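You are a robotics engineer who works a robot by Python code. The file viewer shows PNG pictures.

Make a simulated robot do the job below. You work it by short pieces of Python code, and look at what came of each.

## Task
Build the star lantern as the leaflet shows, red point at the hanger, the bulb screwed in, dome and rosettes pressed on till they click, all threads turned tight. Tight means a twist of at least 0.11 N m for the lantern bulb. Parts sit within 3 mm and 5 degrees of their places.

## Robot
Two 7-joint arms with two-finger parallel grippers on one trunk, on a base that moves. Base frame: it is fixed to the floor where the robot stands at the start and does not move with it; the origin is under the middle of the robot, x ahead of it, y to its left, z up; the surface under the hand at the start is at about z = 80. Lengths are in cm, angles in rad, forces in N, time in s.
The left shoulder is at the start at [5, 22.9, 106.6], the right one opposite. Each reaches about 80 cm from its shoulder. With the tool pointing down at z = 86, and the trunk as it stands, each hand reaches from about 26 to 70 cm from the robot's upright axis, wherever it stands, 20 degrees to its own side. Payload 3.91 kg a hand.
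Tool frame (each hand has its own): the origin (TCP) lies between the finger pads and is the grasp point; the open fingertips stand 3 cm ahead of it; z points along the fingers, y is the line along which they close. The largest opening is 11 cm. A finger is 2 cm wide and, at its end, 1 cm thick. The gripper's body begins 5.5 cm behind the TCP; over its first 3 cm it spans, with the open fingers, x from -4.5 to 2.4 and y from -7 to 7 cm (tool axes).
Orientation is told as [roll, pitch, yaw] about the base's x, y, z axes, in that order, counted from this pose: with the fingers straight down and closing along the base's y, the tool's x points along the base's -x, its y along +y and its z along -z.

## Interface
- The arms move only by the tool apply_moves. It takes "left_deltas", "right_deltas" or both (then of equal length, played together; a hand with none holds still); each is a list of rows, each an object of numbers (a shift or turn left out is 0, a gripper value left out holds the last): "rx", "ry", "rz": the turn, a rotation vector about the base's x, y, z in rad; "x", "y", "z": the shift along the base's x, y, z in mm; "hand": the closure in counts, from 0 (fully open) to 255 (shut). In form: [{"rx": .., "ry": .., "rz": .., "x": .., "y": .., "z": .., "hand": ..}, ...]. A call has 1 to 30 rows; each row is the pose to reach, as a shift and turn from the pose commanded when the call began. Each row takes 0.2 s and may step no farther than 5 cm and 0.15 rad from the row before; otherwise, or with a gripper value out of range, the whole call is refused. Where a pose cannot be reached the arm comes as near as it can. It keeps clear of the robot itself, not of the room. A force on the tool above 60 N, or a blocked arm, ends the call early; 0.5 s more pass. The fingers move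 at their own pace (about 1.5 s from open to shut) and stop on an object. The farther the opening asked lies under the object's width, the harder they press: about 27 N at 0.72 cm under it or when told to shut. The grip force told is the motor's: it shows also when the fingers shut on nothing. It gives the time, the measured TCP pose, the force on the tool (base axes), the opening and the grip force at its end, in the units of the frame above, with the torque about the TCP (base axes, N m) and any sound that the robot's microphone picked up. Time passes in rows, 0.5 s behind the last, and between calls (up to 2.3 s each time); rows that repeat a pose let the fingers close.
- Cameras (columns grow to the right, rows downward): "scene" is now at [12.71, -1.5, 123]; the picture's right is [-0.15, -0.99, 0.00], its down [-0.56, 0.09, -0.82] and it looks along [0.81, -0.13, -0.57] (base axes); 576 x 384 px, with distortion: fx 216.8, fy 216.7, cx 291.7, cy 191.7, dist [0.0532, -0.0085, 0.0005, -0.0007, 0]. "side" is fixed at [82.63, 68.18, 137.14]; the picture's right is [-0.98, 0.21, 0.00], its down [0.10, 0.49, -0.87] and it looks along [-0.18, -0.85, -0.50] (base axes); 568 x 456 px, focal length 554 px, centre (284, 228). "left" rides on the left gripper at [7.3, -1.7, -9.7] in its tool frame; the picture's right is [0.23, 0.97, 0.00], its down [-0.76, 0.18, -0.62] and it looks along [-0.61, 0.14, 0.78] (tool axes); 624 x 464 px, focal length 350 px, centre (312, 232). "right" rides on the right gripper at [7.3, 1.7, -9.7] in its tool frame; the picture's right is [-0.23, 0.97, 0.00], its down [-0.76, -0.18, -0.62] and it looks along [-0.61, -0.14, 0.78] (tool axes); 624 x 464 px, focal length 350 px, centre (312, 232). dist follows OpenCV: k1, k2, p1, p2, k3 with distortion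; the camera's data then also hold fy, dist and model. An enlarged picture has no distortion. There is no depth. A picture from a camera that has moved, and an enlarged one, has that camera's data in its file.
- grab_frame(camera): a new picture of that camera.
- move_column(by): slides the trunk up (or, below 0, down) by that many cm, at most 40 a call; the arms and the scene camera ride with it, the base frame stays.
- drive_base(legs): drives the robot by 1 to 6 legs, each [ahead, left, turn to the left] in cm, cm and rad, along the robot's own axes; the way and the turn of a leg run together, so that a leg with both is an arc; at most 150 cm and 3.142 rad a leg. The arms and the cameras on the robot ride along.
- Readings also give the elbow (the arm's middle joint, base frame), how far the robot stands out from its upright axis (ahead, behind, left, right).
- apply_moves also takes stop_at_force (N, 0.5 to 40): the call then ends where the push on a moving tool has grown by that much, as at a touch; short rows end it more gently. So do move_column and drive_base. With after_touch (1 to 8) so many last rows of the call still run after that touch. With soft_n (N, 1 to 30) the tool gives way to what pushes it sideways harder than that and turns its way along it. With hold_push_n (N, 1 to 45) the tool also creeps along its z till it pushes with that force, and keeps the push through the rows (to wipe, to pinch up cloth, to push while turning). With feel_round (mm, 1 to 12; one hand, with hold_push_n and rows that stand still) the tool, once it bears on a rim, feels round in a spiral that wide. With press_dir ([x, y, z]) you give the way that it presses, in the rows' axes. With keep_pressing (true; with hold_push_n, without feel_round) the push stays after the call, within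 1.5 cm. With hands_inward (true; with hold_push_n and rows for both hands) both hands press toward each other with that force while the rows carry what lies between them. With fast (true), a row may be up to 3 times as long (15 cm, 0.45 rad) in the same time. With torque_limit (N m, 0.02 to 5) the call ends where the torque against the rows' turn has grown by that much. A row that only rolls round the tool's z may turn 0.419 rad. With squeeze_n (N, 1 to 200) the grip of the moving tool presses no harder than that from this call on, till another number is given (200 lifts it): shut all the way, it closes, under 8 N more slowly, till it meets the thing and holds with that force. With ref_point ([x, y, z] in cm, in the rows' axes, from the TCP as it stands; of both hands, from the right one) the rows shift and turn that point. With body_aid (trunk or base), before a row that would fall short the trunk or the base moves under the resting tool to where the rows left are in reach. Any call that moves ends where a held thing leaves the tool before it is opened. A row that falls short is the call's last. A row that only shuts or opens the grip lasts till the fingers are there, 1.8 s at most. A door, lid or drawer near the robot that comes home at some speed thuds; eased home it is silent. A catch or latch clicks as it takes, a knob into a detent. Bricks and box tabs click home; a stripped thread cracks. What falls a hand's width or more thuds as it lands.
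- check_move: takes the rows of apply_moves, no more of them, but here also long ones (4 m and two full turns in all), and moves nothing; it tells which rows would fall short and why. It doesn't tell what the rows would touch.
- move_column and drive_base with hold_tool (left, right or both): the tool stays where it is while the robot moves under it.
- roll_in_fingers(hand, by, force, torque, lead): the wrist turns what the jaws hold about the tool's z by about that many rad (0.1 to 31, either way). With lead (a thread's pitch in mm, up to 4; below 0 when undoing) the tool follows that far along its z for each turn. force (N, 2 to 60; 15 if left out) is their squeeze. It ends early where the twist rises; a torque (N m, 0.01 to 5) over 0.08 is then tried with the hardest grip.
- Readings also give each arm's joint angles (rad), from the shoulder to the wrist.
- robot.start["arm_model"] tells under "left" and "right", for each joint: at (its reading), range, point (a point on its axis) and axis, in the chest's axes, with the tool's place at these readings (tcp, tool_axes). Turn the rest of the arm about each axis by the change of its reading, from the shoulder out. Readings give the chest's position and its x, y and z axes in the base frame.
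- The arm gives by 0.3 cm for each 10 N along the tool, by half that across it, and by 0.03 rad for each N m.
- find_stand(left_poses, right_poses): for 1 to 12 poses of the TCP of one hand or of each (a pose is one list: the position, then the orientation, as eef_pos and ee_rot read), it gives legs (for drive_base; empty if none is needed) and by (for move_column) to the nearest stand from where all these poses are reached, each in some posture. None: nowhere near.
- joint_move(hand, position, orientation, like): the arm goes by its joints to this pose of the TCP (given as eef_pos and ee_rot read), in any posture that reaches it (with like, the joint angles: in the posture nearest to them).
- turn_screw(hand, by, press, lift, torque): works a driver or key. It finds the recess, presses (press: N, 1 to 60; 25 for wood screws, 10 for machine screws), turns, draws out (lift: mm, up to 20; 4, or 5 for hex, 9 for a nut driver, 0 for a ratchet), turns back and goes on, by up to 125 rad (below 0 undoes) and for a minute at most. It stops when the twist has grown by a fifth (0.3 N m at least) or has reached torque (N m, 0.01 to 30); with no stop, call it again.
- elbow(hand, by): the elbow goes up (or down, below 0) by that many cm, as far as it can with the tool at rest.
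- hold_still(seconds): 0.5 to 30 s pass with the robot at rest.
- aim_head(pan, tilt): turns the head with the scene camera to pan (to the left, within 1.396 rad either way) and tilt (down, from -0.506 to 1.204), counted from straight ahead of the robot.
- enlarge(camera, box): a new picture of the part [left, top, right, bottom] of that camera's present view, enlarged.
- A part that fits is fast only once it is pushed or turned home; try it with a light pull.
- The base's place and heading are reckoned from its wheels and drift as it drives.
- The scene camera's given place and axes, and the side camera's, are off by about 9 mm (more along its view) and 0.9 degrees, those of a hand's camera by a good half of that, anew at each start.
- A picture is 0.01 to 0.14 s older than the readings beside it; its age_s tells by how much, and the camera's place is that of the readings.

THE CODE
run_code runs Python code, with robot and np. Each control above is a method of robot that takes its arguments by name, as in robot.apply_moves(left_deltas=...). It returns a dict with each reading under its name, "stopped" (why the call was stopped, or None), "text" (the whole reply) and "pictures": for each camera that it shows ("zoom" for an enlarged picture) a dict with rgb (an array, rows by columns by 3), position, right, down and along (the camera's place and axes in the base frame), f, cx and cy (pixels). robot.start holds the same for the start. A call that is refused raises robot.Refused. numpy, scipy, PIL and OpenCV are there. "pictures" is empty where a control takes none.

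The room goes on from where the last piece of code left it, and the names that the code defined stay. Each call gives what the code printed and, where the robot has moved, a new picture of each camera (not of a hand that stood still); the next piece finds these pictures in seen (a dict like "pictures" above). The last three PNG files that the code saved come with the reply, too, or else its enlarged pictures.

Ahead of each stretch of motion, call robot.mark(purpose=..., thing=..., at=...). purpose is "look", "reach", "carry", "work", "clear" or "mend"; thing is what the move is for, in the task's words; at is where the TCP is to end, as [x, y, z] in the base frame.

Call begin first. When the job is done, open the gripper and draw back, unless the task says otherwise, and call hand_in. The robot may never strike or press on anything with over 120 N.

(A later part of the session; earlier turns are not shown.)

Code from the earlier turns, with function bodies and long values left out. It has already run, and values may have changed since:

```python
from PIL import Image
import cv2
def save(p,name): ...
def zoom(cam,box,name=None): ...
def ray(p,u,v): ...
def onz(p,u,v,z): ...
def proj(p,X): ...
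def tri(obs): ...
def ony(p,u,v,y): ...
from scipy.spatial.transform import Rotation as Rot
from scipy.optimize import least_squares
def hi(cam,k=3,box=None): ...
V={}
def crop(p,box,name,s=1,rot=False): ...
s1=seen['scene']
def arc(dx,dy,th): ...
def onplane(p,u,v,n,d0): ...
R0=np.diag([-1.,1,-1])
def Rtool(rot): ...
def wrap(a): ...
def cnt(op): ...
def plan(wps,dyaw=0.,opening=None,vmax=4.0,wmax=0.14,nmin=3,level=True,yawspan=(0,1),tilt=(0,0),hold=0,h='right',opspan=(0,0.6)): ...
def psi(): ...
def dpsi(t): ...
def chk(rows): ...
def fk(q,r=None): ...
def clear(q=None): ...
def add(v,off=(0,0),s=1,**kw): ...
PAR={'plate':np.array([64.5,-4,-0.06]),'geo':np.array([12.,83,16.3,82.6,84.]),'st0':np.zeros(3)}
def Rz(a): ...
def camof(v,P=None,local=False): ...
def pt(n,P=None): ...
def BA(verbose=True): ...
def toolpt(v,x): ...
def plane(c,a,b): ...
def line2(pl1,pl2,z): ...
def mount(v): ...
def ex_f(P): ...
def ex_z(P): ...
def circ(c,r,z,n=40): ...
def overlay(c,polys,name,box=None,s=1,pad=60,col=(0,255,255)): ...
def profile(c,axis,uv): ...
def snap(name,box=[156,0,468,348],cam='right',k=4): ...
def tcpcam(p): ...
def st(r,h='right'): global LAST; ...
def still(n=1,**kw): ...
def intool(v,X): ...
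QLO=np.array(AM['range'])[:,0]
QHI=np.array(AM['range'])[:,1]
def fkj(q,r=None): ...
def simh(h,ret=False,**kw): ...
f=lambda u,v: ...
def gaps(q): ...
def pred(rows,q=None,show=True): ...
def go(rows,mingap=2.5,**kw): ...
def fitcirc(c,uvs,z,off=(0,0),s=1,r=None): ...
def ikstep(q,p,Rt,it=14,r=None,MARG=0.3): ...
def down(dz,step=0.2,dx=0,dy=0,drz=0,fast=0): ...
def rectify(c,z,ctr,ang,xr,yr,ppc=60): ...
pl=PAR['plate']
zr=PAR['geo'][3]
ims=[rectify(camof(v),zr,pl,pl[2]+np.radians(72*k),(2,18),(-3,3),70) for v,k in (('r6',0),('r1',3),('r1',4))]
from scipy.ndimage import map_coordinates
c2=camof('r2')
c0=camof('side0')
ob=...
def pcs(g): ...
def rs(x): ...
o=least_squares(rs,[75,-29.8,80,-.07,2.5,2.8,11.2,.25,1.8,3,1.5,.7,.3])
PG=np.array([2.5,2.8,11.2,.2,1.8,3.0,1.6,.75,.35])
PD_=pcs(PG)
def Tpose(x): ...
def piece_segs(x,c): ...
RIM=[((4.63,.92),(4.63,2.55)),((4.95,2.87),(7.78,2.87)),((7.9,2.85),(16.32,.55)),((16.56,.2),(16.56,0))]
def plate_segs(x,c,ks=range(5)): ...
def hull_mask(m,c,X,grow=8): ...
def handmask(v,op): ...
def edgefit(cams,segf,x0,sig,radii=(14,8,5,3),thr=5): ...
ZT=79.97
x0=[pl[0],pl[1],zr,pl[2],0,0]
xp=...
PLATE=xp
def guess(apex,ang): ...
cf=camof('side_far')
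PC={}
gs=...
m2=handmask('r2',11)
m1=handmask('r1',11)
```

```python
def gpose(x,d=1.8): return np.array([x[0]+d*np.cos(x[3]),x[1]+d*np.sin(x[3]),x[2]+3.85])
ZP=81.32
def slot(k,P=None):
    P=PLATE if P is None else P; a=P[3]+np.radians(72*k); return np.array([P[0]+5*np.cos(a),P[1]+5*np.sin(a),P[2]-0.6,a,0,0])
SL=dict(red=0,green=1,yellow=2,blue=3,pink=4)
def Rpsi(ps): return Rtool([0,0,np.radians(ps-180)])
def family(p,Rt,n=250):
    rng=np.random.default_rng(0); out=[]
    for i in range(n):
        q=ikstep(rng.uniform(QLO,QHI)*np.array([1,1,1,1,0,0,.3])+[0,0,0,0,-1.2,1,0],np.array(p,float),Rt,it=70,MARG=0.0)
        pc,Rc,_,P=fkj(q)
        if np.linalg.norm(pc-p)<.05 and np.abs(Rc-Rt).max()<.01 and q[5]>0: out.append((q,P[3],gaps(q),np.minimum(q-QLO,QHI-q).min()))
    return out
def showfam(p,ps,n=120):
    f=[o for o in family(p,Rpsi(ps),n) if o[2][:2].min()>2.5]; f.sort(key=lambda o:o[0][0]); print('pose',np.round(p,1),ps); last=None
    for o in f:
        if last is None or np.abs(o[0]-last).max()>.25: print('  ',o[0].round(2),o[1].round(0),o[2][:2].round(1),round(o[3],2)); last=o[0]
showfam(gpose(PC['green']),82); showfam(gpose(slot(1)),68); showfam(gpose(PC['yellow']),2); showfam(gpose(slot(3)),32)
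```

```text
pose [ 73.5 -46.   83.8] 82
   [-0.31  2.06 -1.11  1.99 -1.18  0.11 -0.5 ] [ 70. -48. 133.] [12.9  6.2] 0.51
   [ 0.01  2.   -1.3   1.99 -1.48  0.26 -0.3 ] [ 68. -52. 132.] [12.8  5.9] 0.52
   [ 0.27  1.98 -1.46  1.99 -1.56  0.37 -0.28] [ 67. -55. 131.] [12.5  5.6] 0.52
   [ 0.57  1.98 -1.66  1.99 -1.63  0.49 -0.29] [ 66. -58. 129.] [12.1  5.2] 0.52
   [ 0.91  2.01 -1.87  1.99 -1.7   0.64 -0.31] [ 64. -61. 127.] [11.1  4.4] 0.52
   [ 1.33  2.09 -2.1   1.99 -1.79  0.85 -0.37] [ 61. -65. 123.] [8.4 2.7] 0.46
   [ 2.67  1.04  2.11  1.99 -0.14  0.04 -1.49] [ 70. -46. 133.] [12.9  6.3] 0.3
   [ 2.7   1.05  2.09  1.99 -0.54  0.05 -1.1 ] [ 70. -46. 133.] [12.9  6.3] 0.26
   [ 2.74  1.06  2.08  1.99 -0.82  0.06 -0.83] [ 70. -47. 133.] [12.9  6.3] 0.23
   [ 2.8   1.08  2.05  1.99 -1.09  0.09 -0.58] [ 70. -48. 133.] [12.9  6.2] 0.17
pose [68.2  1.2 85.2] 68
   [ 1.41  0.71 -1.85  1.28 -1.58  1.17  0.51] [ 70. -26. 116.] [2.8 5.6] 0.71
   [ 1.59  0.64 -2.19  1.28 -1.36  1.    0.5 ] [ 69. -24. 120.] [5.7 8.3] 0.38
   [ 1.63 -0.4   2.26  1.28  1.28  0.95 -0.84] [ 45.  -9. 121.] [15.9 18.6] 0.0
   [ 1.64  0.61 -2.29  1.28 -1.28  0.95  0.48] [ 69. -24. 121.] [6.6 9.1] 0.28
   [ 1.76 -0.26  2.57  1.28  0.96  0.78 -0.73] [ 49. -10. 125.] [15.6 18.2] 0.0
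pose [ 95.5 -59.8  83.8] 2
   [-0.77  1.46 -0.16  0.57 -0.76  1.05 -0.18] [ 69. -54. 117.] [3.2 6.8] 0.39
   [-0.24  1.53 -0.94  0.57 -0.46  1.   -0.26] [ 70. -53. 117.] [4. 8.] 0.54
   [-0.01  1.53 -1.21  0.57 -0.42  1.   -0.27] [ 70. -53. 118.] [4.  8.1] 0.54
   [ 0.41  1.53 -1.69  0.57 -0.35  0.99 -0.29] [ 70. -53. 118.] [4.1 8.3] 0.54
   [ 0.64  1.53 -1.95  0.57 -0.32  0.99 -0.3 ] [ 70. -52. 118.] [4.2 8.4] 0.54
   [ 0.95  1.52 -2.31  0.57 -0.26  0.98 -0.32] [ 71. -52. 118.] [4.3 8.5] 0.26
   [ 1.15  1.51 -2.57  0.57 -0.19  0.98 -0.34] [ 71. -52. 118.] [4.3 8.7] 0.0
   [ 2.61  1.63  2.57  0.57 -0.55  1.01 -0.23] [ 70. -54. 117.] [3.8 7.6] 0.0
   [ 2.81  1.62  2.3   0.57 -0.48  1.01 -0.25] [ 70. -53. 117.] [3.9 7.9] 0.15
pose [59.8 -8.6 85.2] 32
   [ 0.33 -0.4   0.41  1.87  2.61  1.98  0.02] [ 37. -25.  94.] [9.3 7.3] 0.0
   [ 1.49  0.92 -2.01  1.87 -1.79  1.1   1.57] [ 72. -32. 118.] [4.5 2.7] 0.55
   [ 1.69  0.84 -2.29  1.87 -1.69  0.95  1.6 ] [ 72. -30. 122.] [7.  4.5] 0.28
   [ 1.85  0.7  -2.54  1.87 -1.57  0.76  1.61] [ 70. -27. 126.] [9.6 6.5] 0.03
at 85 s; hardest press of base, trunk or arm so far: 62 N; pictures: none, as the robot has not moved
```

```python
import copy
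class Sim:
    def __init__(s,dz=0,dxy=(0,0)): s.dz=dz; s.dxy=dxy
    def __enter__(s):
        global LAST
        s.keep=LAST; LAST={k:copy.copy(v) for k,v in LAST.items() if k!='pictures'}
        d=np.array([s.dxy[0],s.dxy[1],s.dz])
        LAST['chest position']=np.array(LAST['chest position'])+d; LAST['right_eef_pos']=LAST['right_eef_pos']+d; return s
    def __exit__(s,*a):
        global LAST
        LAST=s.keep
    def setq(s,q):
        p,Rt,_,_=fkj(q); LAST['right_joint angles']=q; LAST['right_eef_pos']=p; LAST['right_ee_rot']=Rot.from_matrix(Rt@R0).as_euler('xyz')
    def go(s,rows,name=''):
        print(name,end=' '); g,q=pred(rows); s.setq(q); return g
    def elbow(s,by):
        q=np.array(LAST['right_joint angles'],float); p,Rt,_,P=fkj(q); z0=P[3][2]
        for i in range(300):
            J=fkj(q)[2]; n=np.linalg.svd(J)[2][-1]; e=fkj(q)[3][3][2]
            if fkj(q+.01*n)[3][3][2]<e: n=-n
            q2=ikstep(q+.02*n,p,Rt,MARG=0)
            if np.minimum(q2-QLO,QHI-q2).min()<.015 or fkj(q2)[3][3][2]<=e+1e-3: break
            q=q2
            if fkj(q)[3][3][2]>=z0+by: break
        s.setq(q); print('elbow ->',q.round(2),fkj(q)[3][3].round(1))
U=lambda z:np.array([0,0,z])
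def leanrot(ps,deg):
    # lean about the closing axis; deg>0: the wrist leans away from the camera's side
    return (0,np.radians(deg))
for eb in (0,8):
  with Sim(7) as S_:
    if eb: S_.elbow(eb)
    g=gpose(PC['green']); S_.go(plan([[70,-13,97],[75,-28,97],g+U(6.5)],dpsi(82)),'to green'); S_.go(plan([g]),'down')
    t=gpose(slot(1)); S_.go(plan([g+U(5),[75.5,-38,95],[75.5,-22,97],t+[2,-5,9],t+U(1.5)],dpsi(68)),'to slot')
    g=gpose(PC['blue']); S_.go(plan([t+U(7),[78,-15,95],g+U(6.5)],dpsi(90)),'to blue'); S_.go(plan([g]),'down')
    t=gpose(slot(3)); S_.go(plan([g+U(5),[80,-20,95],[66,-8,95],t+U(7),t+U(1.5)],dpsi(32)),'to slot')
    g=gpose(PC['yellow']); S_.go(plan([t+U(8),[72,-12,96],[86,-35,97],g+U(6.5)],dpsi(2),tilt=leanrot(2,15)),'to yellow'); S_.go(plan([g],tilt=leanrot(2,15)),'down'); print(fkj(LAST['right_joint angles'])[3][5])
    t=gpose(slot(2)); S_.go(plan([g+U(5),[86,-35,97],[72,-10,96],t+U(8),t+U(1.5)],dpsi(-40),tilt=leanrot(2,15)),'to slot')
    g=gpose(PC['pink']); S_.go(plan([t+U(8),[72,-12,95],g+U(6.5)],dpsi(-4)),'to pink'); S_.go(plan([g]),'down')
    t=gpose(slot(4)); S_.go(plan([g+U(5),t+U(6),t+U(1.5)],dpsi(-76)),'to slot')
```

```text
to green pred n 15 gaps(up,fore,wrist,hand,wall) [ 8.3  6.7  6.6  4.5 20.5] q [ 1.01  2.01 -1.95  1.98 -1.72  0.67 -0.32] elbow [ 63.7 -61.7 133. ] limit margin [1.74 0.56 0.61 0.48 1.06 0.66 2.68] err 0.00 maxdq 0.06
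down pred n 3 gaps(up,fore,wrist,hand,wall) [14.7  5.6  6.5  7.  21.1] q [ 1.01  1.81 -2.13  1.83 -1.8   0.48 -0.19] elbow [ 67.3 -58.1 129.6] limit margin [1.95 0.58 0.44 0.55 1.06 1.36 2.69] err 0.00 maxdq 0.06
to slot pred n 21 gaps(up,fore,wrist,hand,wall) [ 4.1  5.2  6.5  5.6 19.6] q [ 1.13  0.66 -1.55  1.15 -1.79  1.21  0.45] elbow [ 68.2 -26.7 116.8] limit margin [1.74 0.56 0.45 0.5  1.06 0.68 2.53] err 0.00 maxdq 0.06
to blue pred n 21 gaps(up,fore,wrist,hand,wall) [ 4.2  5.3 13.7 10.8  7.8] q [ 1.    1.7  -1.73  1.44 -1.36  0.87 -0.8 ] elbow [ 69.2 -55.3 128.4] limit margin [1.73 0.86 0.83 0.9  1.07 0.68 2.2 ] err 0.00 maxdq 0.06
down pred n 3 gaps(up,fore,wrist,hand,wall) [11.7 12.8 20.  16.2  7.8] q [ 0.92  1.54 -1.85  1.28 -1.23  0.69 -0.88] elbow [ 70.8 -51.8 125.4] limit margin [1.97 0.88 0.72 1.09 1.51 1.16 2.12] err 0.00 maxdq 0.05
to slot pred n 22 gaps(up,fore,wrist,hand,wall) [ 5.2  1.7 12.3  9.3  7.8] q [ 1.04  0.91 -1.59  1.76 -1.99  1.21  1.49] elbow [ 70.9 -34.2 117. ] limit margin [1.77 0.87 0.72 0.65 0.87 0.66 1.52] err 0.00 maxdq 0.08
to yellow pred n 27 gaps(up,fore,wrist,hand,wall) [ 5.3  1.9 10.9  8.1 -2.9] q [ 1.26  1.77 -2.29  0.98 -0.75  0.57 -0.09] elbow [ 67.5 -57.9 127.8] limit margin [1.65 0.67 0.27 0.61 0.87 0.66 1.43] err 0.00 maxdq 0.08
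down pred n 3 gaps(up,fore,wrist,hand,wall) [ 9.9 12.1 23.9 24.8 -2.9] q [ 0.68  1.46 -2.27  0.75  0.24  0.51 -0.62] elbow [ 70.6 -51.5 123. ] limit margin [1.77 0.82 0.26 0.71 2.24 1.46 2.38] err 0.00 maxdq 0.34
[ 90.613 -59.977 102.166]
to slot pred n 30 gaps(up,fore,wrist,hand,wall) [-0.8  0.7 10.1  7.5 -2.9] q [ 0.98  0.54 -1.38  1.35 -2.16  1.58  2.64] elbow [ 65.2 -25.3 112.6] limit margin [1.46 0.64 0.3  0.68 0.65 0.27 0.36] err 0.00 maxdq 0.17
to pink pred n 17 gaps(up,fore,wrist,hand,wall) [-0.6  0.8  8.2  6.3 15.8] q [ 0.75  1.62 -1.4   1.83 -1.73  0.93  1.46] elbow [ 70.3 -53.  127.4] limit margin [1.9  0.94 1.16 0.68 0.7  0.34 0.36] err 0.00 maxdq 0.06
down pred n 3 gaps(up,fore,wrist,hand,wall) [10.6  8.1  9.2  8.1 15.8] q [ 0.68  1.48 -1.47  1.68 -1.78  0.8   1.47] elbow [ 71.1 -50.6 123.9] limit margin [1.83 0.96 1.09 0.69 1.08 1.09 1.53] err 0.00 maxdq 0.05
to slot pred n 15 gaps(up,fore,wrist,hand,wall) [-6.2 -3.3  5.9  5.2 15.8] q [ 0.21  0.6  -0.26  1.68 -2.51  1.72  2.72] elbow [ 60.8 -40.9 102.7] limit margin [1.36 0.98 1.1  0.65 0.36 0.28 0.1 ] err 0.00 maxdq 0.19
elbow -> [ 1.68  0.84 -2.21  1.65 -1.53  1.03  0.26] [ 71.6 -30.  128.9]
to green pred n 15 gaps(up,fore,wrist,hand,wall) [ 8.8  3.8  6.5  4.5 20.6] q [ 1.75  2.25 -2.27  1.98 -1.93  1.12 -0.46] elbow [ 56.8 -66.9 123.1] limit margin [1.08 0.31 0.3  0.48 0.94 0.71 2.54] err 0.00 maxdq 0.07
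down pred n 3 gaps(up,fore,wrist,hand,wall) [ 9.2  3.6  6.5  6.9 21.2] q [ 1.23  1.85 -2.28  1.83 -1.83  0.55 -0.23] elbow [ 66.2 -59.5 128.7] limit margin [1.22 0.33 0.15 0.54 0.93 0.92 2.55] err 0.00 maxdq 0.21
to slot pred n 21 gaps(up,fore,wrist,hand,wall) [ 5.6  5.3  6.5  5.6 19.6] q [ 1.22  0.66 -1.7   1.15 -1.7   1.14  0.47] elbow [ 68.4 -26.  118.4] limit margin [1.61 0.53 0.3  0.5  1.04 0.74 2.52] err 0.00 maxdq 0.06
to blue pred n 21 gaps(up,fore,wrist,hand,wall) [ 5.7  6.8 13.7 10.8  7.8] q [ 1.18  1.71 -1.88  1.44 -1.39  0.89 -0.8 ] elbow [ 68.9 -55.7 127.9] limit margin [1.63 0.86 0.68 0.9  1.17 0.75 2.2 ] err 0.00 maxdq 0.05
down pred n 3 gaps(up,fore,wrist,hand,wall) [11.8 12.9 20.  16.2  7.8] q [ 1.09  1.54 -2.02  1.28 -1.22  0.69 -0.88] elbow [ 70.9 -51.7 125.5] limit margin [1.79 0.87 0.54 1.09 1.48 1.14 2.12] err 0.00 maxdq 0.06
to slot pred n 22 gaps(up,fore,wrist,hand,wall) [ 6.9  2.9 12.3  9.3  7.8] q [ 1.17  0.9  -1.76  1.76 -1.94  1.13  1.52] elbow [ 71.3 -33.  119. ] limit margin [1.63 0.87 0.55 0.65 0.92 0.73 1.48] err 0.00 maxdq 0.09
to yellow pred n 27 gaps(up,fore,wrist,hand,wall) [ 7.   3.  10.9  8.1 -2.9] q [ 1.33  1.79 -2.32  0.98 -0.81  0.59 -0.06] elbow [ 67.2 -58.3 127.5] limit margin [1.49 0.65 0.23 0.61 0.92 0.73 1.4 ] err 0.00 maxdq 0.10
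down pred n 3 gaps(up,fore,wrist,hand,wall) [ 9.9 12.1 23.9 24.8 -2.9] q [ 0.68  1.46 -2.27  0.75  0.24  0.51 -0.62] elbow [ 70.6 -51.5 123. ] limit margin [1.72 0.82 0.24 0.71 2.2  1.46 2.38] err 0.00 maxdq 0.35
[ 90.613 -59.977 102.166]
to slot pred n 30 gaps(up,fore,wrist,hand,wall) [-0.8  0.7 10.1  7.5 -2.9] q [ 0.98  0.54 -1.38  1.35 -2.16  1.58  2.64] elbow [ 65.2 -25.3 112.6] limit margin [1.46 0.64 0.3  0.68 0.65 0.27 0.36] err 0.00 maxdq 0.17
to pink pred n 17 gaps(up,fore,wrist,hand,wall) [-0.6  0.8  8.2  6.3 15.8] q [ 0.75  1.62 -1.4   1.83 -1.73  0.93  1.46] elbow [ 70.3 -53.  127.4] limit margin [1.9  0.94 1.16 0.68 0.7  0.34 0.36] err 0.00 maxdq 0.06
down pred n 3 gaps(up,fore,wrist,hand,wall) [10.6  8.1  9.2  8.1 15.8] q [ 0.68  1.48 -1.47  1.68 -1.78  0.8   1.47] elbow [ 71.1 -50.6 123.9] limit margin [1.83 0.96 1.09 0.69 1.08 1.09 1.53] err 0.00 maxdq 0.05
to slot pred n 15 gaps(up,fore,wrist,hand,wall) [-6.2 -3.3  5.9  5.2 15.8] q [ 0.21  0.6  -0.26  1.68 -2.51  1.72  2.72] elbow [ 60.8 -40.9 102.7] limit margin [1.36 0.98 1.1  0.65 0.36 0.28 0.1 ] err 0.00 maxdq 0.19
at 85 s; hardest press of base, trunk or arm so far: 62 N; pictures: none, as the robot has not moved
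```

```python
def gam(im,g=.6): return np.clip((np.asarray(im)/255.)**g*255,0,255).astype(np.uint8)
Image.fromarray(gam(V['side0']['rgb'][0:900,0:900])).save('a.png')
Image.fromarray(gam(s1['rgb'][0:220,250:480])).resize((920,880),Image.BICUBIC).save('b.png')
Image.fromarray(gam(V['r0']['rgb'][300:1400,0:1700])).resize((1190,770)).save('c.png')
```

```text
at 85 s; hardest press of base, trunk or arm so far: 62 N; pictures: a.png, b.png, c.png
```

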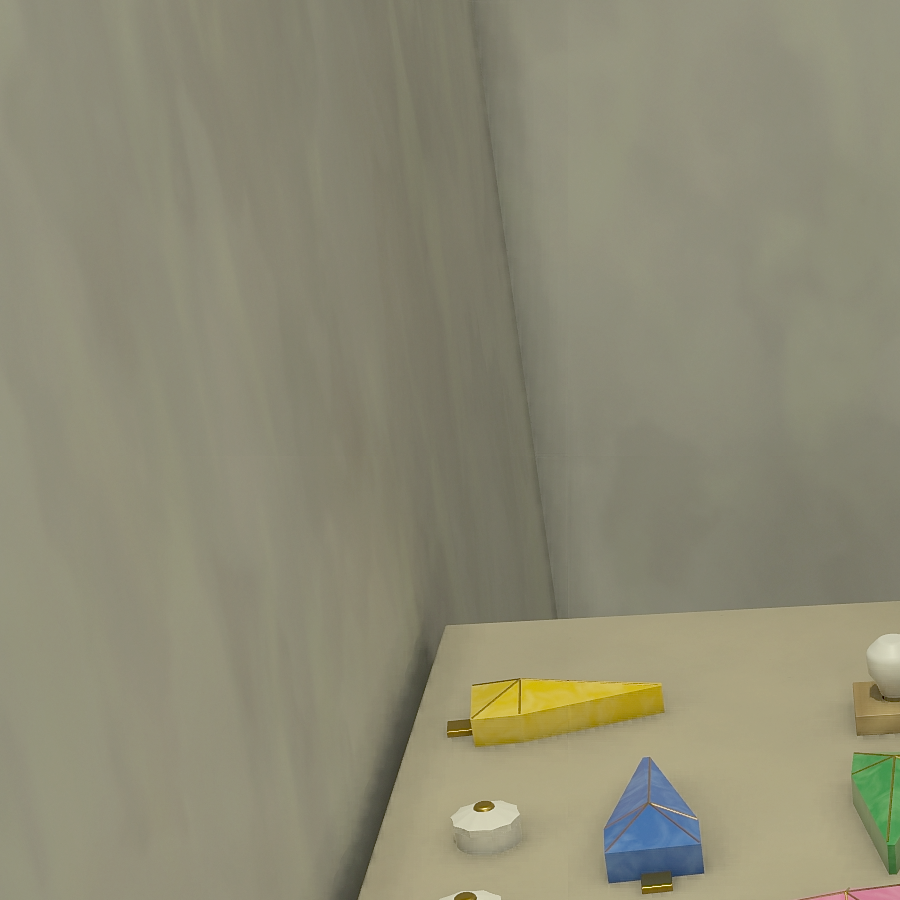

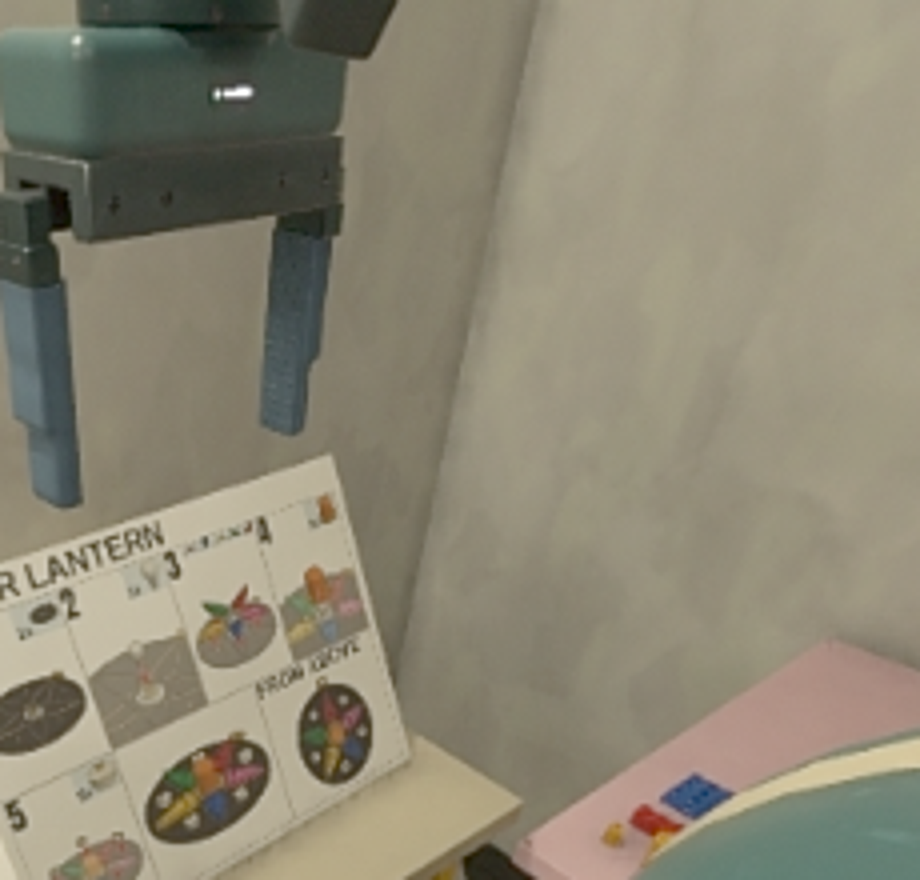

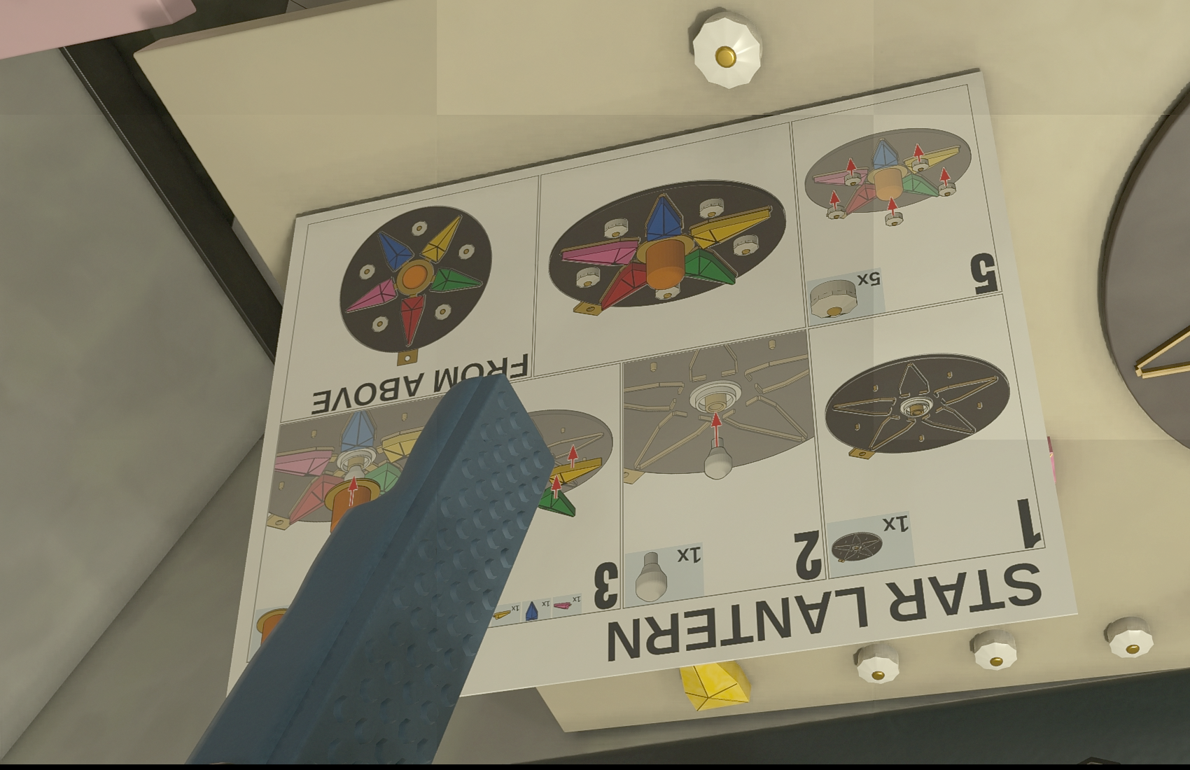

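```python
c0=camof('side0'); cr0=camof('r0')
pa=plane(c0,(474,0),(556,615)); pb=plane(cr0,(5/.7,300+755/.7),(262/.7,300+437/.7))
for zz in (60,100): 
    X=line2(pa,pb,zz); print(X,'edge line there',103.4+0.0690*(X[1]+24))
for uv in [(445,626),(358,900),(72,1820)]: print(onz(c0,*uv,80))
cr=camof('r1'); print(onz(cr,0,310,80),onz(cr,955,1098,80))
crop(V['s1'],(900,500,1500,900),'c.png',s=2)
zs_=zoom('scene',[240,140,320,250],'a.png'); V['sc_h']=dict(zs_,cam='scene',stand=1)
zs_=zoom('side',[255,160,355,290],'b.png'); V['sd_h']=dict(zs_,cam='side',stand=0)
```

```text
[  96.917 -142.884   60.   ] edge line there 95.19701246989361
[  96.71  -142.771  100.   ] edge line there 95.20476943502318
[ 99.981 -76.62   80.   ]
[102.366 -39.62   80.   ]
[105.82   16.798  80.   ]
[102.426 -39.051  80.   ] [105.813  12.357  80.   ]
at 85 s; hardest press of base, trunk or arm so far: 62 N; pictures: c.png, a.png, b.png
```

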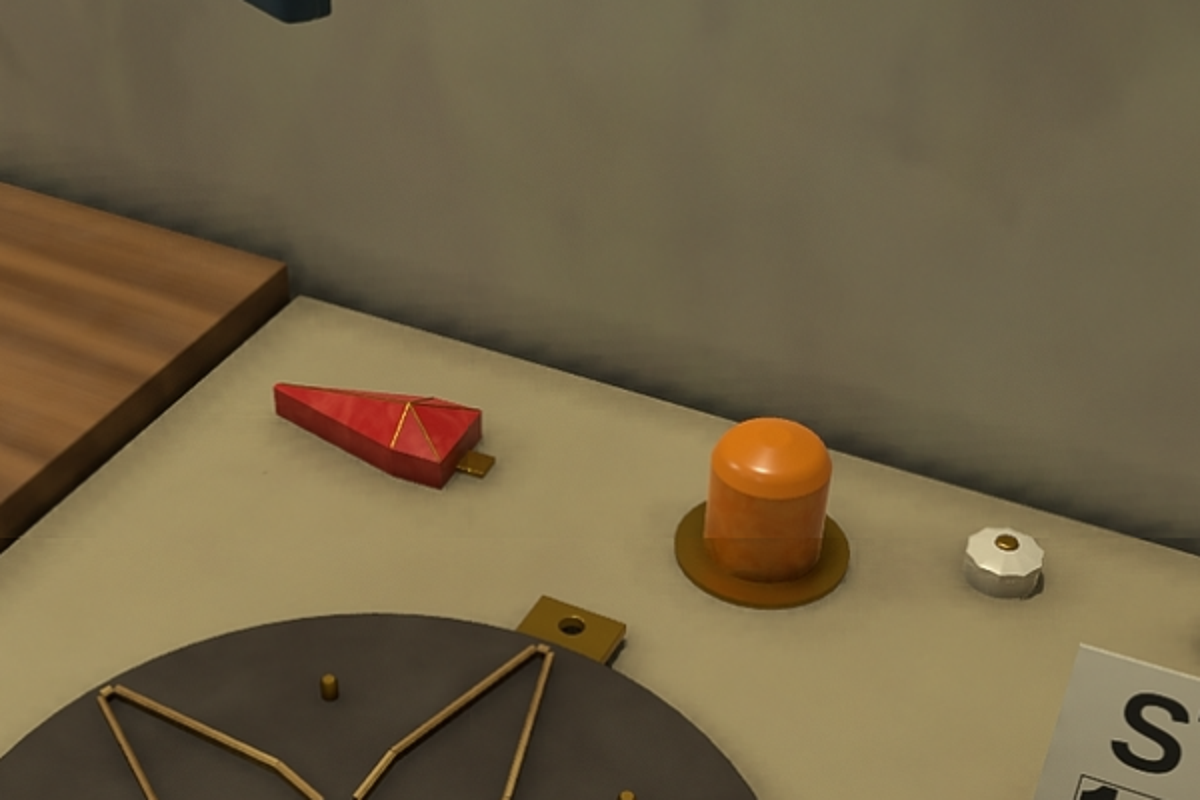

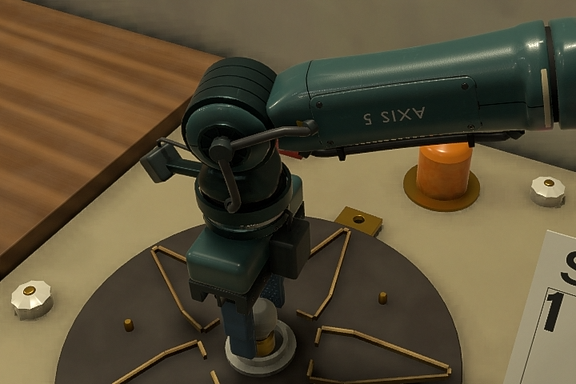

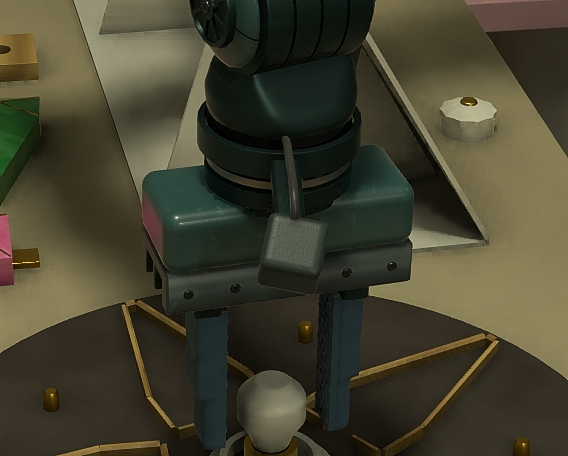

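```python
X,e=tri([(camof('sd_h'),319,281),(camof('sc_h'),141,161)]); print(intool('r8',X),e)
HANDPTS=np.array([[x,y,z] for x in (-2.6,2.6) for y in (-7,-3.5,0,3.5,7) for z in (-5.5,-9,-11.5)]+[[-4.8,y,z] for y in (-3,3) for z in (-7,-12)]+[[9,y,-8.6] for y in (0,3.8)]+[[10.5,y,-10.6] for y in (.5,4.2)]+[[8,2,-13]]+[[0,y,z] for y in (-5,5) for z in (3,0,-3)],float)
WALLX=104.4
def leanpose(x,ps,lean,d=1.55,hz=None):
    # TCP for a grip with the fingertips' middle at d along the point
    Rt=Rtool([0,np.radians(lean),np.radians(ps-180)]); hz=0.78+np.sin(np.radians(abs(lean))) if hz is None else hz
    return np.array([x[0]+d*np.cos(x[3]),x[1]+d*np.sin(x[3]),x[2]+hz])-3*Rt[:,2]
ROS=dict(far1=PAR['p_far1'],far2=PAR['p_far2'],far3=onz(camof('side_far'),92,225,PAR['p_far1'][2]),rosl=PAR['p_rosl'],rosr=onz(cr0,726/.7,300+57/.7,PAR['p_far1'][2])); print(ROS)
for dz in (0,4,7):
  with Sim(dz) as S_:
    print('dz',dz); p=LAST['right_eef_pos']; tl=leanrot(2,24)
    g=leanpose(PC['yellow'],2,24); S_.go(plan(([p+U(7-dz)] if dz<5 else [])+[[74,-13,97],[86,-35,97],g+U(6.5)+[-1,0,0]],dpsi(2),tilt=tl),'to yellow'); S_.go(plan([g],tilt=tl),'down')
    S_.go(plan([g+U(5),[87,-38,97],[78,-22,98]],dpsi(-15),tilt=tl),'out')
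    LAST['chest position']=LAST['chest position']+[1.4,22,0]; S_.setq(LAST['right_joint angles'])
    t=leanpose(slot(2),-40,24); S_.go(plan([t+U(8),t+U(1.5)],dpsi(-40),tilt=tl),'to slot')
    g=gpose(PC['pink']); S_.go(plan([t+U(8),[72,-12,95],g+U(6.5)],dpsi(-4)),'to pink'); S_.go(plan([g]),'down')
    t=gpose(slot(4)); S_.go(plan([g+U(5),t+U(6),t+U(1.5)],dpsi(-76)),'to slot')
    g=gpose(PC['blue']); S_.go(plan([t+U(7),[78,-15,95],g+U(6.5)],dpsi(90)),'to blue'); S_.go(plan([g]),'down')
    t=gpose(slot(3)); S_.go(plan([g+U(5),[80,-20,95],[66,-8,95],t+U(7),t+U(1.5)],dpsi(32)),'to slot')
    g=gpose(PC['green']); S_.go(plan([t+U(7),[70,-13,97],[75,-28,97],g+U(6.5)],dpsi(82)),'to green'); S_.go(plan([g]),'down')
    t=gpose(slot(1)); S_.go(plan([g+U(5),[75.5,-38,95],[75.5,-22,97],t+[2,-5,9],t+U(1.5)],dpsi(68)),'to slot')
```

```text
rr 0.00 maxdq 0.10
out pred n 19 gaps(up,fore,wrist,hand,wall) [5.3 5.5 6.8 7.4 1.7] q [ 1.22  1.5  -1.38  2.05 -2.06  1.6   1.96] elbow [ 71.6 -49.8 119.5] limit margin [1.42 0.45 0.29 0.46 0.8  0.41 1.05] err 0.00 maxdq 0.08
to slot pred n 13 gaps(up,fore,wrist,hand,wall) [ 2.2  7.3 23.  19.9 21.9] q [ 0.69  1.04 -1.23  2.25 -2.25  1.9   2.96] elbow [ 71.8 -18.9 107.6] limit margin [1.48 1.07 0.75 0.1  0.61 0.1  0.  ] err 0.00 maxdq 0.10
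to pink pred n 18 gaps(up,fore,wrist,hand,wall) [ 2.1  6.9  7.8  7.7 16.8] q [ 1.06  2.27 -1.84  1.97 -1.49  0.84  0.81] elbow [ 58.8 -43.6 129.2] limit margin [1.83 0.29 0.73 0.06 0.62 0.09 0.05] err 0.00 maxdq 0.10
down pred n 3 gaps(up,fore,wrist,hand,wall) [11.   5.1  9.2  9.5 16.8] q [ 1.1   2.11 -2.04  1.87 -1.57  0.67  0.88] elbow [ 62.4 -41.9 126.4] limit margin [1.87 0.31 0.52 0.55 1.3  1.19 2.13] err 0.00 maxdq 0.06
to slot pred n 15 gaps(up,fore,wrist,hand,wall) [ 3.5  0.9  5.9  6.1 16.8] q [ 1.76  1.94 -2.33  2.3  -2.03  1.2   2.91] elbow [ 65.9 -39.3 117.4] limit margin [1.21 0.32 0.24 0.14 0.83 0.81 0.06] err 0.00 maxdq 0.15
to blue pred n 24 gaps(up,fore,wrist,hand,wall) [ 2.4  0.7 10.2  8.8  8.9] q [ 1.75  2.26 -1.93  1.33 -1.63  1.33 -1.35] elbow [ 58.3 -45.  116.7] limit margin [1.15 0.31 0.23 0.13 0.83 0.53 0.11] err 0.00 maxdq 0.11
down pred n 3 gaps(up,fore,wrist,hand,wall) [ 0.1 -0.  20.  16.2  8.9] q [ 1.88  2.22 -2.17  1.22 -1.64  1.19 -1.39] elbow [ 59.5 -43.8 114.1] limit margin [1.08 0.31 0.4  1.19 1.22 0.69 1.62] err 0.00 maxdq 0.07
to slot pred n 22 gaps(up,fore,wrist,hand,wall) [ 0.2  0.1 12.3 11.   8.9] q [ 1.53  1.67 -2.27  2.47 -2.19  1.13  1.49] elbow [ 70.7 -33.1 119.4] limit margin [1.09 0.3  0.3  0.   0.68 0.56 1.51] err 1.89 maxdq 0.10
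to green pred n 20 gaps(up,fore,wrist,hand,wall) [ 4.2  2.8  6.5  5.6 21.2] q [ 0.69  2.31 -2.11  1.73 -0.57  0.48 -1.73] elbow [ 59.2 -40.4 135.2] limit margin [1.29 0.07 0.31 0.   0.69 0.51 1.27] err 2.23 maxdq 0.13
down pred n 3 gaps(up,fore,wrist,hand,wall) [13.2  4.1  6.5  7.3 22.2] q [ 0.83  2.15 -2.29  1.63 -0.52  0.37 -1.78] elbow [ 62.2 -40.9 130.2] limit margin [1.84 0.27 0.27 0.79 2.31 1.55 1.23] err 0.00 maxdq 0.06
to slot pred n 21 gaps(up,fore,wrist,hand,wall) [13.4  4.2  6.5  6.1 20.6] q [-0.89  2.27  0.02  2.07 -1.59  0.53  0.79] elbow [ 72.3 -13.4 131.6] limit margin [0.26 0.1  0.28 0.29 1.27 1.41 1.22] err 0.00 maxdq 0.17
dz 4
to yellow pred n 25 gaps(up,fore,wrist,hand,wall) [ 5.4  5.9 10.9 10.4  2.6] q [ 1.32  2.02 -2.14  1.29 -1.32  0.46  0.29] elbow [ 62.7 -63.2 126.5] limit margin [1.64 0.52 0.43 0.68 1.06 0.62 2.63] err 0.00 maxdq 0.05
down pred n 3 gaps(up,fore,wrist,hand,wall) [ 9.3  9.1 19.4 23.   1.7] q [ 1.49  1.81 -2.56  1.09 -0.84  0.28 -0.02] elbow [ 66.5 -59.1 123.4] limit margin [1.47 0.56 0.   1.05 1.55 1.56 2.72] err 0.00 maxdq 0.14
out pred n 19 gaps(up,fore,wrist,hand,wall) [9.8 3.6 3.1 4.  1.7] q [-0.92  2.57 -0.48  2.09  0.94  0.03  0.2 ] elbow [ 67.4 -28.5 138.7] limit margin [0.23 0.   0.06 0.42 1.81 1.75 2.06] err 13.76 maxdq 0.17
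to slot pred n 10 gaps(up,fore,wrist,hand,wall) [18.  16.2 15.6 14.3 26.2] q [-1.15  2.57  0.36  2.18  1.24 -0.97  0.32] elbow [ 69.2  -2.8 133.6] limit margin [0.   0.   2.1  0.18 1.54 0.95 2.69] err 6.08 maxdq 0.38
to pink pred n 16 gaps(up,fore,wrist,hand,wall) [17.6  8.6  7.7  7.5 16.8] q [-0.51  2.16 -1.22  1.91  0.88  0.27 -1.05] elbow [ 71.3 -22.4 137.9] limit margin [0.   0.06 1.35 0.04 1.65 0.92 1.95] err 1.00 maxdq 0.14
down pred n 3 gaps(up,fore,wrist,hand,wall) [14.9  8.9  9.2  9.5 16.8] q [-0.59  1.95 -1.07  1.78  0.85  0.15 -1.06] elbow [ 72.8 -25.3 132.2] limit margin [0.57 0.43 1.36 0.61 1.98 1.75 1.94] err 0.00 maxdq 0.06
to slot pred n 15 gaps(up,fore,wrist,hand,wall) [13.2  6.5  5.9  6.1 16.8] q [-0.18  1.79 -0.79  2.21  1.05 -0.68  0.12] elbow [ 72.1 -29.3 129.5] limit margin [0.57 0.35 1.4  0.21 1.63 1.32 1.95] err 0.00 maxdq 0.11
to blue pred n 24 gaps(up,fore,wrist,hand,wall) [ 6.3  5.9 10.2  8.8  5.1] q [ 1.75  2.21 -2.08  1.27  1.57 -1.19 -3.  ] elbow [ 59.5 -44.3 120.5] limit margin [0.93 0.35 0.48 0.19 0.86 0.82 0.  ] err 0.15 maxdq 0.22
down pred n 3 gaps(up,fore,wrist,hand,wall) [ 2.1  2.  20.  18.8  5.1] q [ 1.99  2.19 -2.33  1.12  1.51 -1.11 -3.  ] elbow [ 60.4 -42.7 116.4] limit margin [0.97 0.36 0.24 1.09 1.29 0.83 0.  ] err 0.00 maxdq 0.08
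to slot pred n 22 gaps(up,fore,wrist,hand,wall) [ 2.1  2.  12.3 10.5  5.2] q [ 1.38  1.55 -2.27  2.37  0.84 -1.   -1.54] elbow [ 72.2 -29.9 122.9] limit margin [0.97 0.35 0.25 0.02 1.3  0.75 0.  ] err 0.00 maxdq 0.07
to green pred n 20 gaps(up,fore,wrist,hand,wall) [ 9.1  3.   6.7  6.8 17.4] q [ 1.47  2.57 -2.11  1.68  1.6  -0.98 -3.  ] elbow [ 49.  -48.4 126.1] limit margin [1.43 0.   0.3  0.   1.26 0.7  0.  ] err 0.42 maxdq 0.12
down pred n 3 gaps(up,fore,wrist,hand,wall) [12.4  0.5  6.7  8.2 18.3] q [ 1.49  2.42 -2.36  1.55  1.69 -0.74 -3.  ] elbow [ 53.2 -47.4 124.9] limit margin [1.47 0.09 0.21 0.85 1.1  1.2  0.  ] err 0.00 maxdq 0.07
to slot pred n 21 gaps(up,fore,wrist,hand,wall) [ 7.6  0.7  6.5  7.9 16.6] q [ 0.98  1.36 -1.57  2.    1.19 -1.1  -2.48] elbow [ 73.5 -24.7 119.8] limit margin [1.49 0.06 0.21 0.33 1.14 0.81 0.  ] err 0.00 maxdq 0.05
dz 7
to yellow pred n 20 gaps(up,fore,wrist,hand,wall) [ 8.3  8.  11.1 10.4  2.6] q [ 1.31  1.93 -2.27  1.22 -1.13  0.34  0.2 ] elbow [ 64.6 -61.4 128.8] limit margin [1.66 0.6  0.3  0.72 1.06 0.67 2.66] err 0.00 maxdq 0.06
down pred n 3 gaps(up,fore,wrist,hand,wall) [11.6 11.6 19.4 23.   0.2] q [ 0.75  1.56 -2.27  0.99  0.64  0.25 -1.09] elbow [ 70.2 -53.2 125.3] limit margin [1.52 0.66 0.   0.95 1.78 1.68 1.91] err 5.46 maxdq 0.79
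out pred n 19 gaps(up,fore,wrist,hand,wall) [11.8  8.   6.8  7.4  1.7] q [-0.77  2.27 -0.04  1.98  1.26 -0.81 -0.77] elbow [ 70.3 -36.7 140.4] limit margin [0.35 0.04 0.3  0.53 1.6  1.2  1.94] err 0.00 maxdq 0.31
to slot pred n 13 gaps(up,fore,wrist,hand,wall) [20.5 23.5 23.  20.1 21.9] q [-1.15  2.57  0.35  2.13  1.18 -0.93  0.37] elbow [ 69.2  -2.8 136.6] limit margin [0.   0.   2.16 0.21 1.6  0.87 2.25] err 9.81 maxdq 0.08
to pink pred n 16 gaps(up,fore,wrist,hand,wall) [19.2  8.7  7.8  7.5 16.8] q [-0.29  2.02 -1.28  1.86  0.22  0.14 -0.48] elbow [ 71.1 -27.  138.7] limit margin [0.   0.06 1.28 0.08 1.71 1.   2.52] err 1.31 maxdq 0.13
down pred n 3 gaps(up,fore,wrist,hand,wall) [16.2  8.9  9.2  9.5 16.8] q [-0.49  1.82 -1.08  1.71  0.18  0.09 -0.45] elbow [ 72.5 -28.  132.5] limit margin [0.66 0.57 1.29 0.67 2.64 1.87 2.52] err 0.00 maxdq 0.07
to slot pred n 15 gaps(up,fore,wrist,hand,wall) [16.2  6.5  5.9  6.1 16.8] q [-0.79  1.86 -0.33  2.14  0.92 -0.54  0.32] elbow [ 73.6 -24.6 132. ] limit margin [0.36 0.42 1.33 0.27 1.92 1.47 2.56] err 0.00 maxdq 0.07
to blue pred n 24 gaps(up,fore,wrist,hand,wall) [16.4  9.2 10.2  8.8  8.9] q [ 0.31  1.82 -1.8   1.21 -0.15  0.6  -1.96] elbow [ 70.  -33.3 132.9] limit margin [0.37 0.12 0.76 0.25 1.92 1.4  1.04] err 0.00 maxdq 0.12
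down pred n 3 gaps(up,fore,wrist,hand,wall) [12.7 13.3 20.  16.2  8.9] q [ 0.35  1.61 -1.94  1.03  0.03  0.58 -2.07] elbow [ 71.2 -32.  126.8] limit margin [1.47 0.77 0.62 1.   2.72 1.41 0.93] err 0.00 maxdq 0.06
to slot pred n 22 gaps(up,fore,wrist,hand,wall) [12.9 11.3 12.3 10.8  8.9] q [-1.15  2.13  0.02  2.3   0.57 -0.61 -0.91] elbow [ 74.2 -15.4 132.4] limit margin [0.   0.   0.63 0.08 2.17 1.33 0.94] err 3.03 maxdq 0.20
to green pred n 19 gaps(up,fore,wrist,hand,wall) [17.8  7.   6.5  5.6 21.1] q [ 0.49  2.   -2.22  1.62  0.32  0.34 -2.44] elbow [ 66.7 -36.4 137. ] limit margin [0.01 0.16 0.35 0.04 2.1  1.33 0.56] err 0.00 maxdq 0.11
down pred n 3 gaps(up,fore,wrist,hand,wall) [14.9  6.1  6.5  7.3 22.2] q [ 0.5   1.74 -2.36  1.47  0.85  0.38 -2.83] elbow [ 69.9 -34.2 130.2] limit margin [1.65 0.59 0.17 0.9  2.01 1.63 0.17] err 0.00 maxdq 0.20
to slot pred n 21 gaps(up,fore,wrist,hand,wall) [15.2  6.2  6.5  6.1 20.6] q [-1.15  2.57 -0.14  1.93  0.54 -0.04 -1.08] elbow [ 69.7  -3.5 136.3] limit margin [0.   0.   0.22 0.37 2.03 1.63 0.19] err 2.21 maxdq 0.10
at 85 s; hardest press of base, trunk or arm so far: 62 N; pictures: none, as the robot has not moved
```

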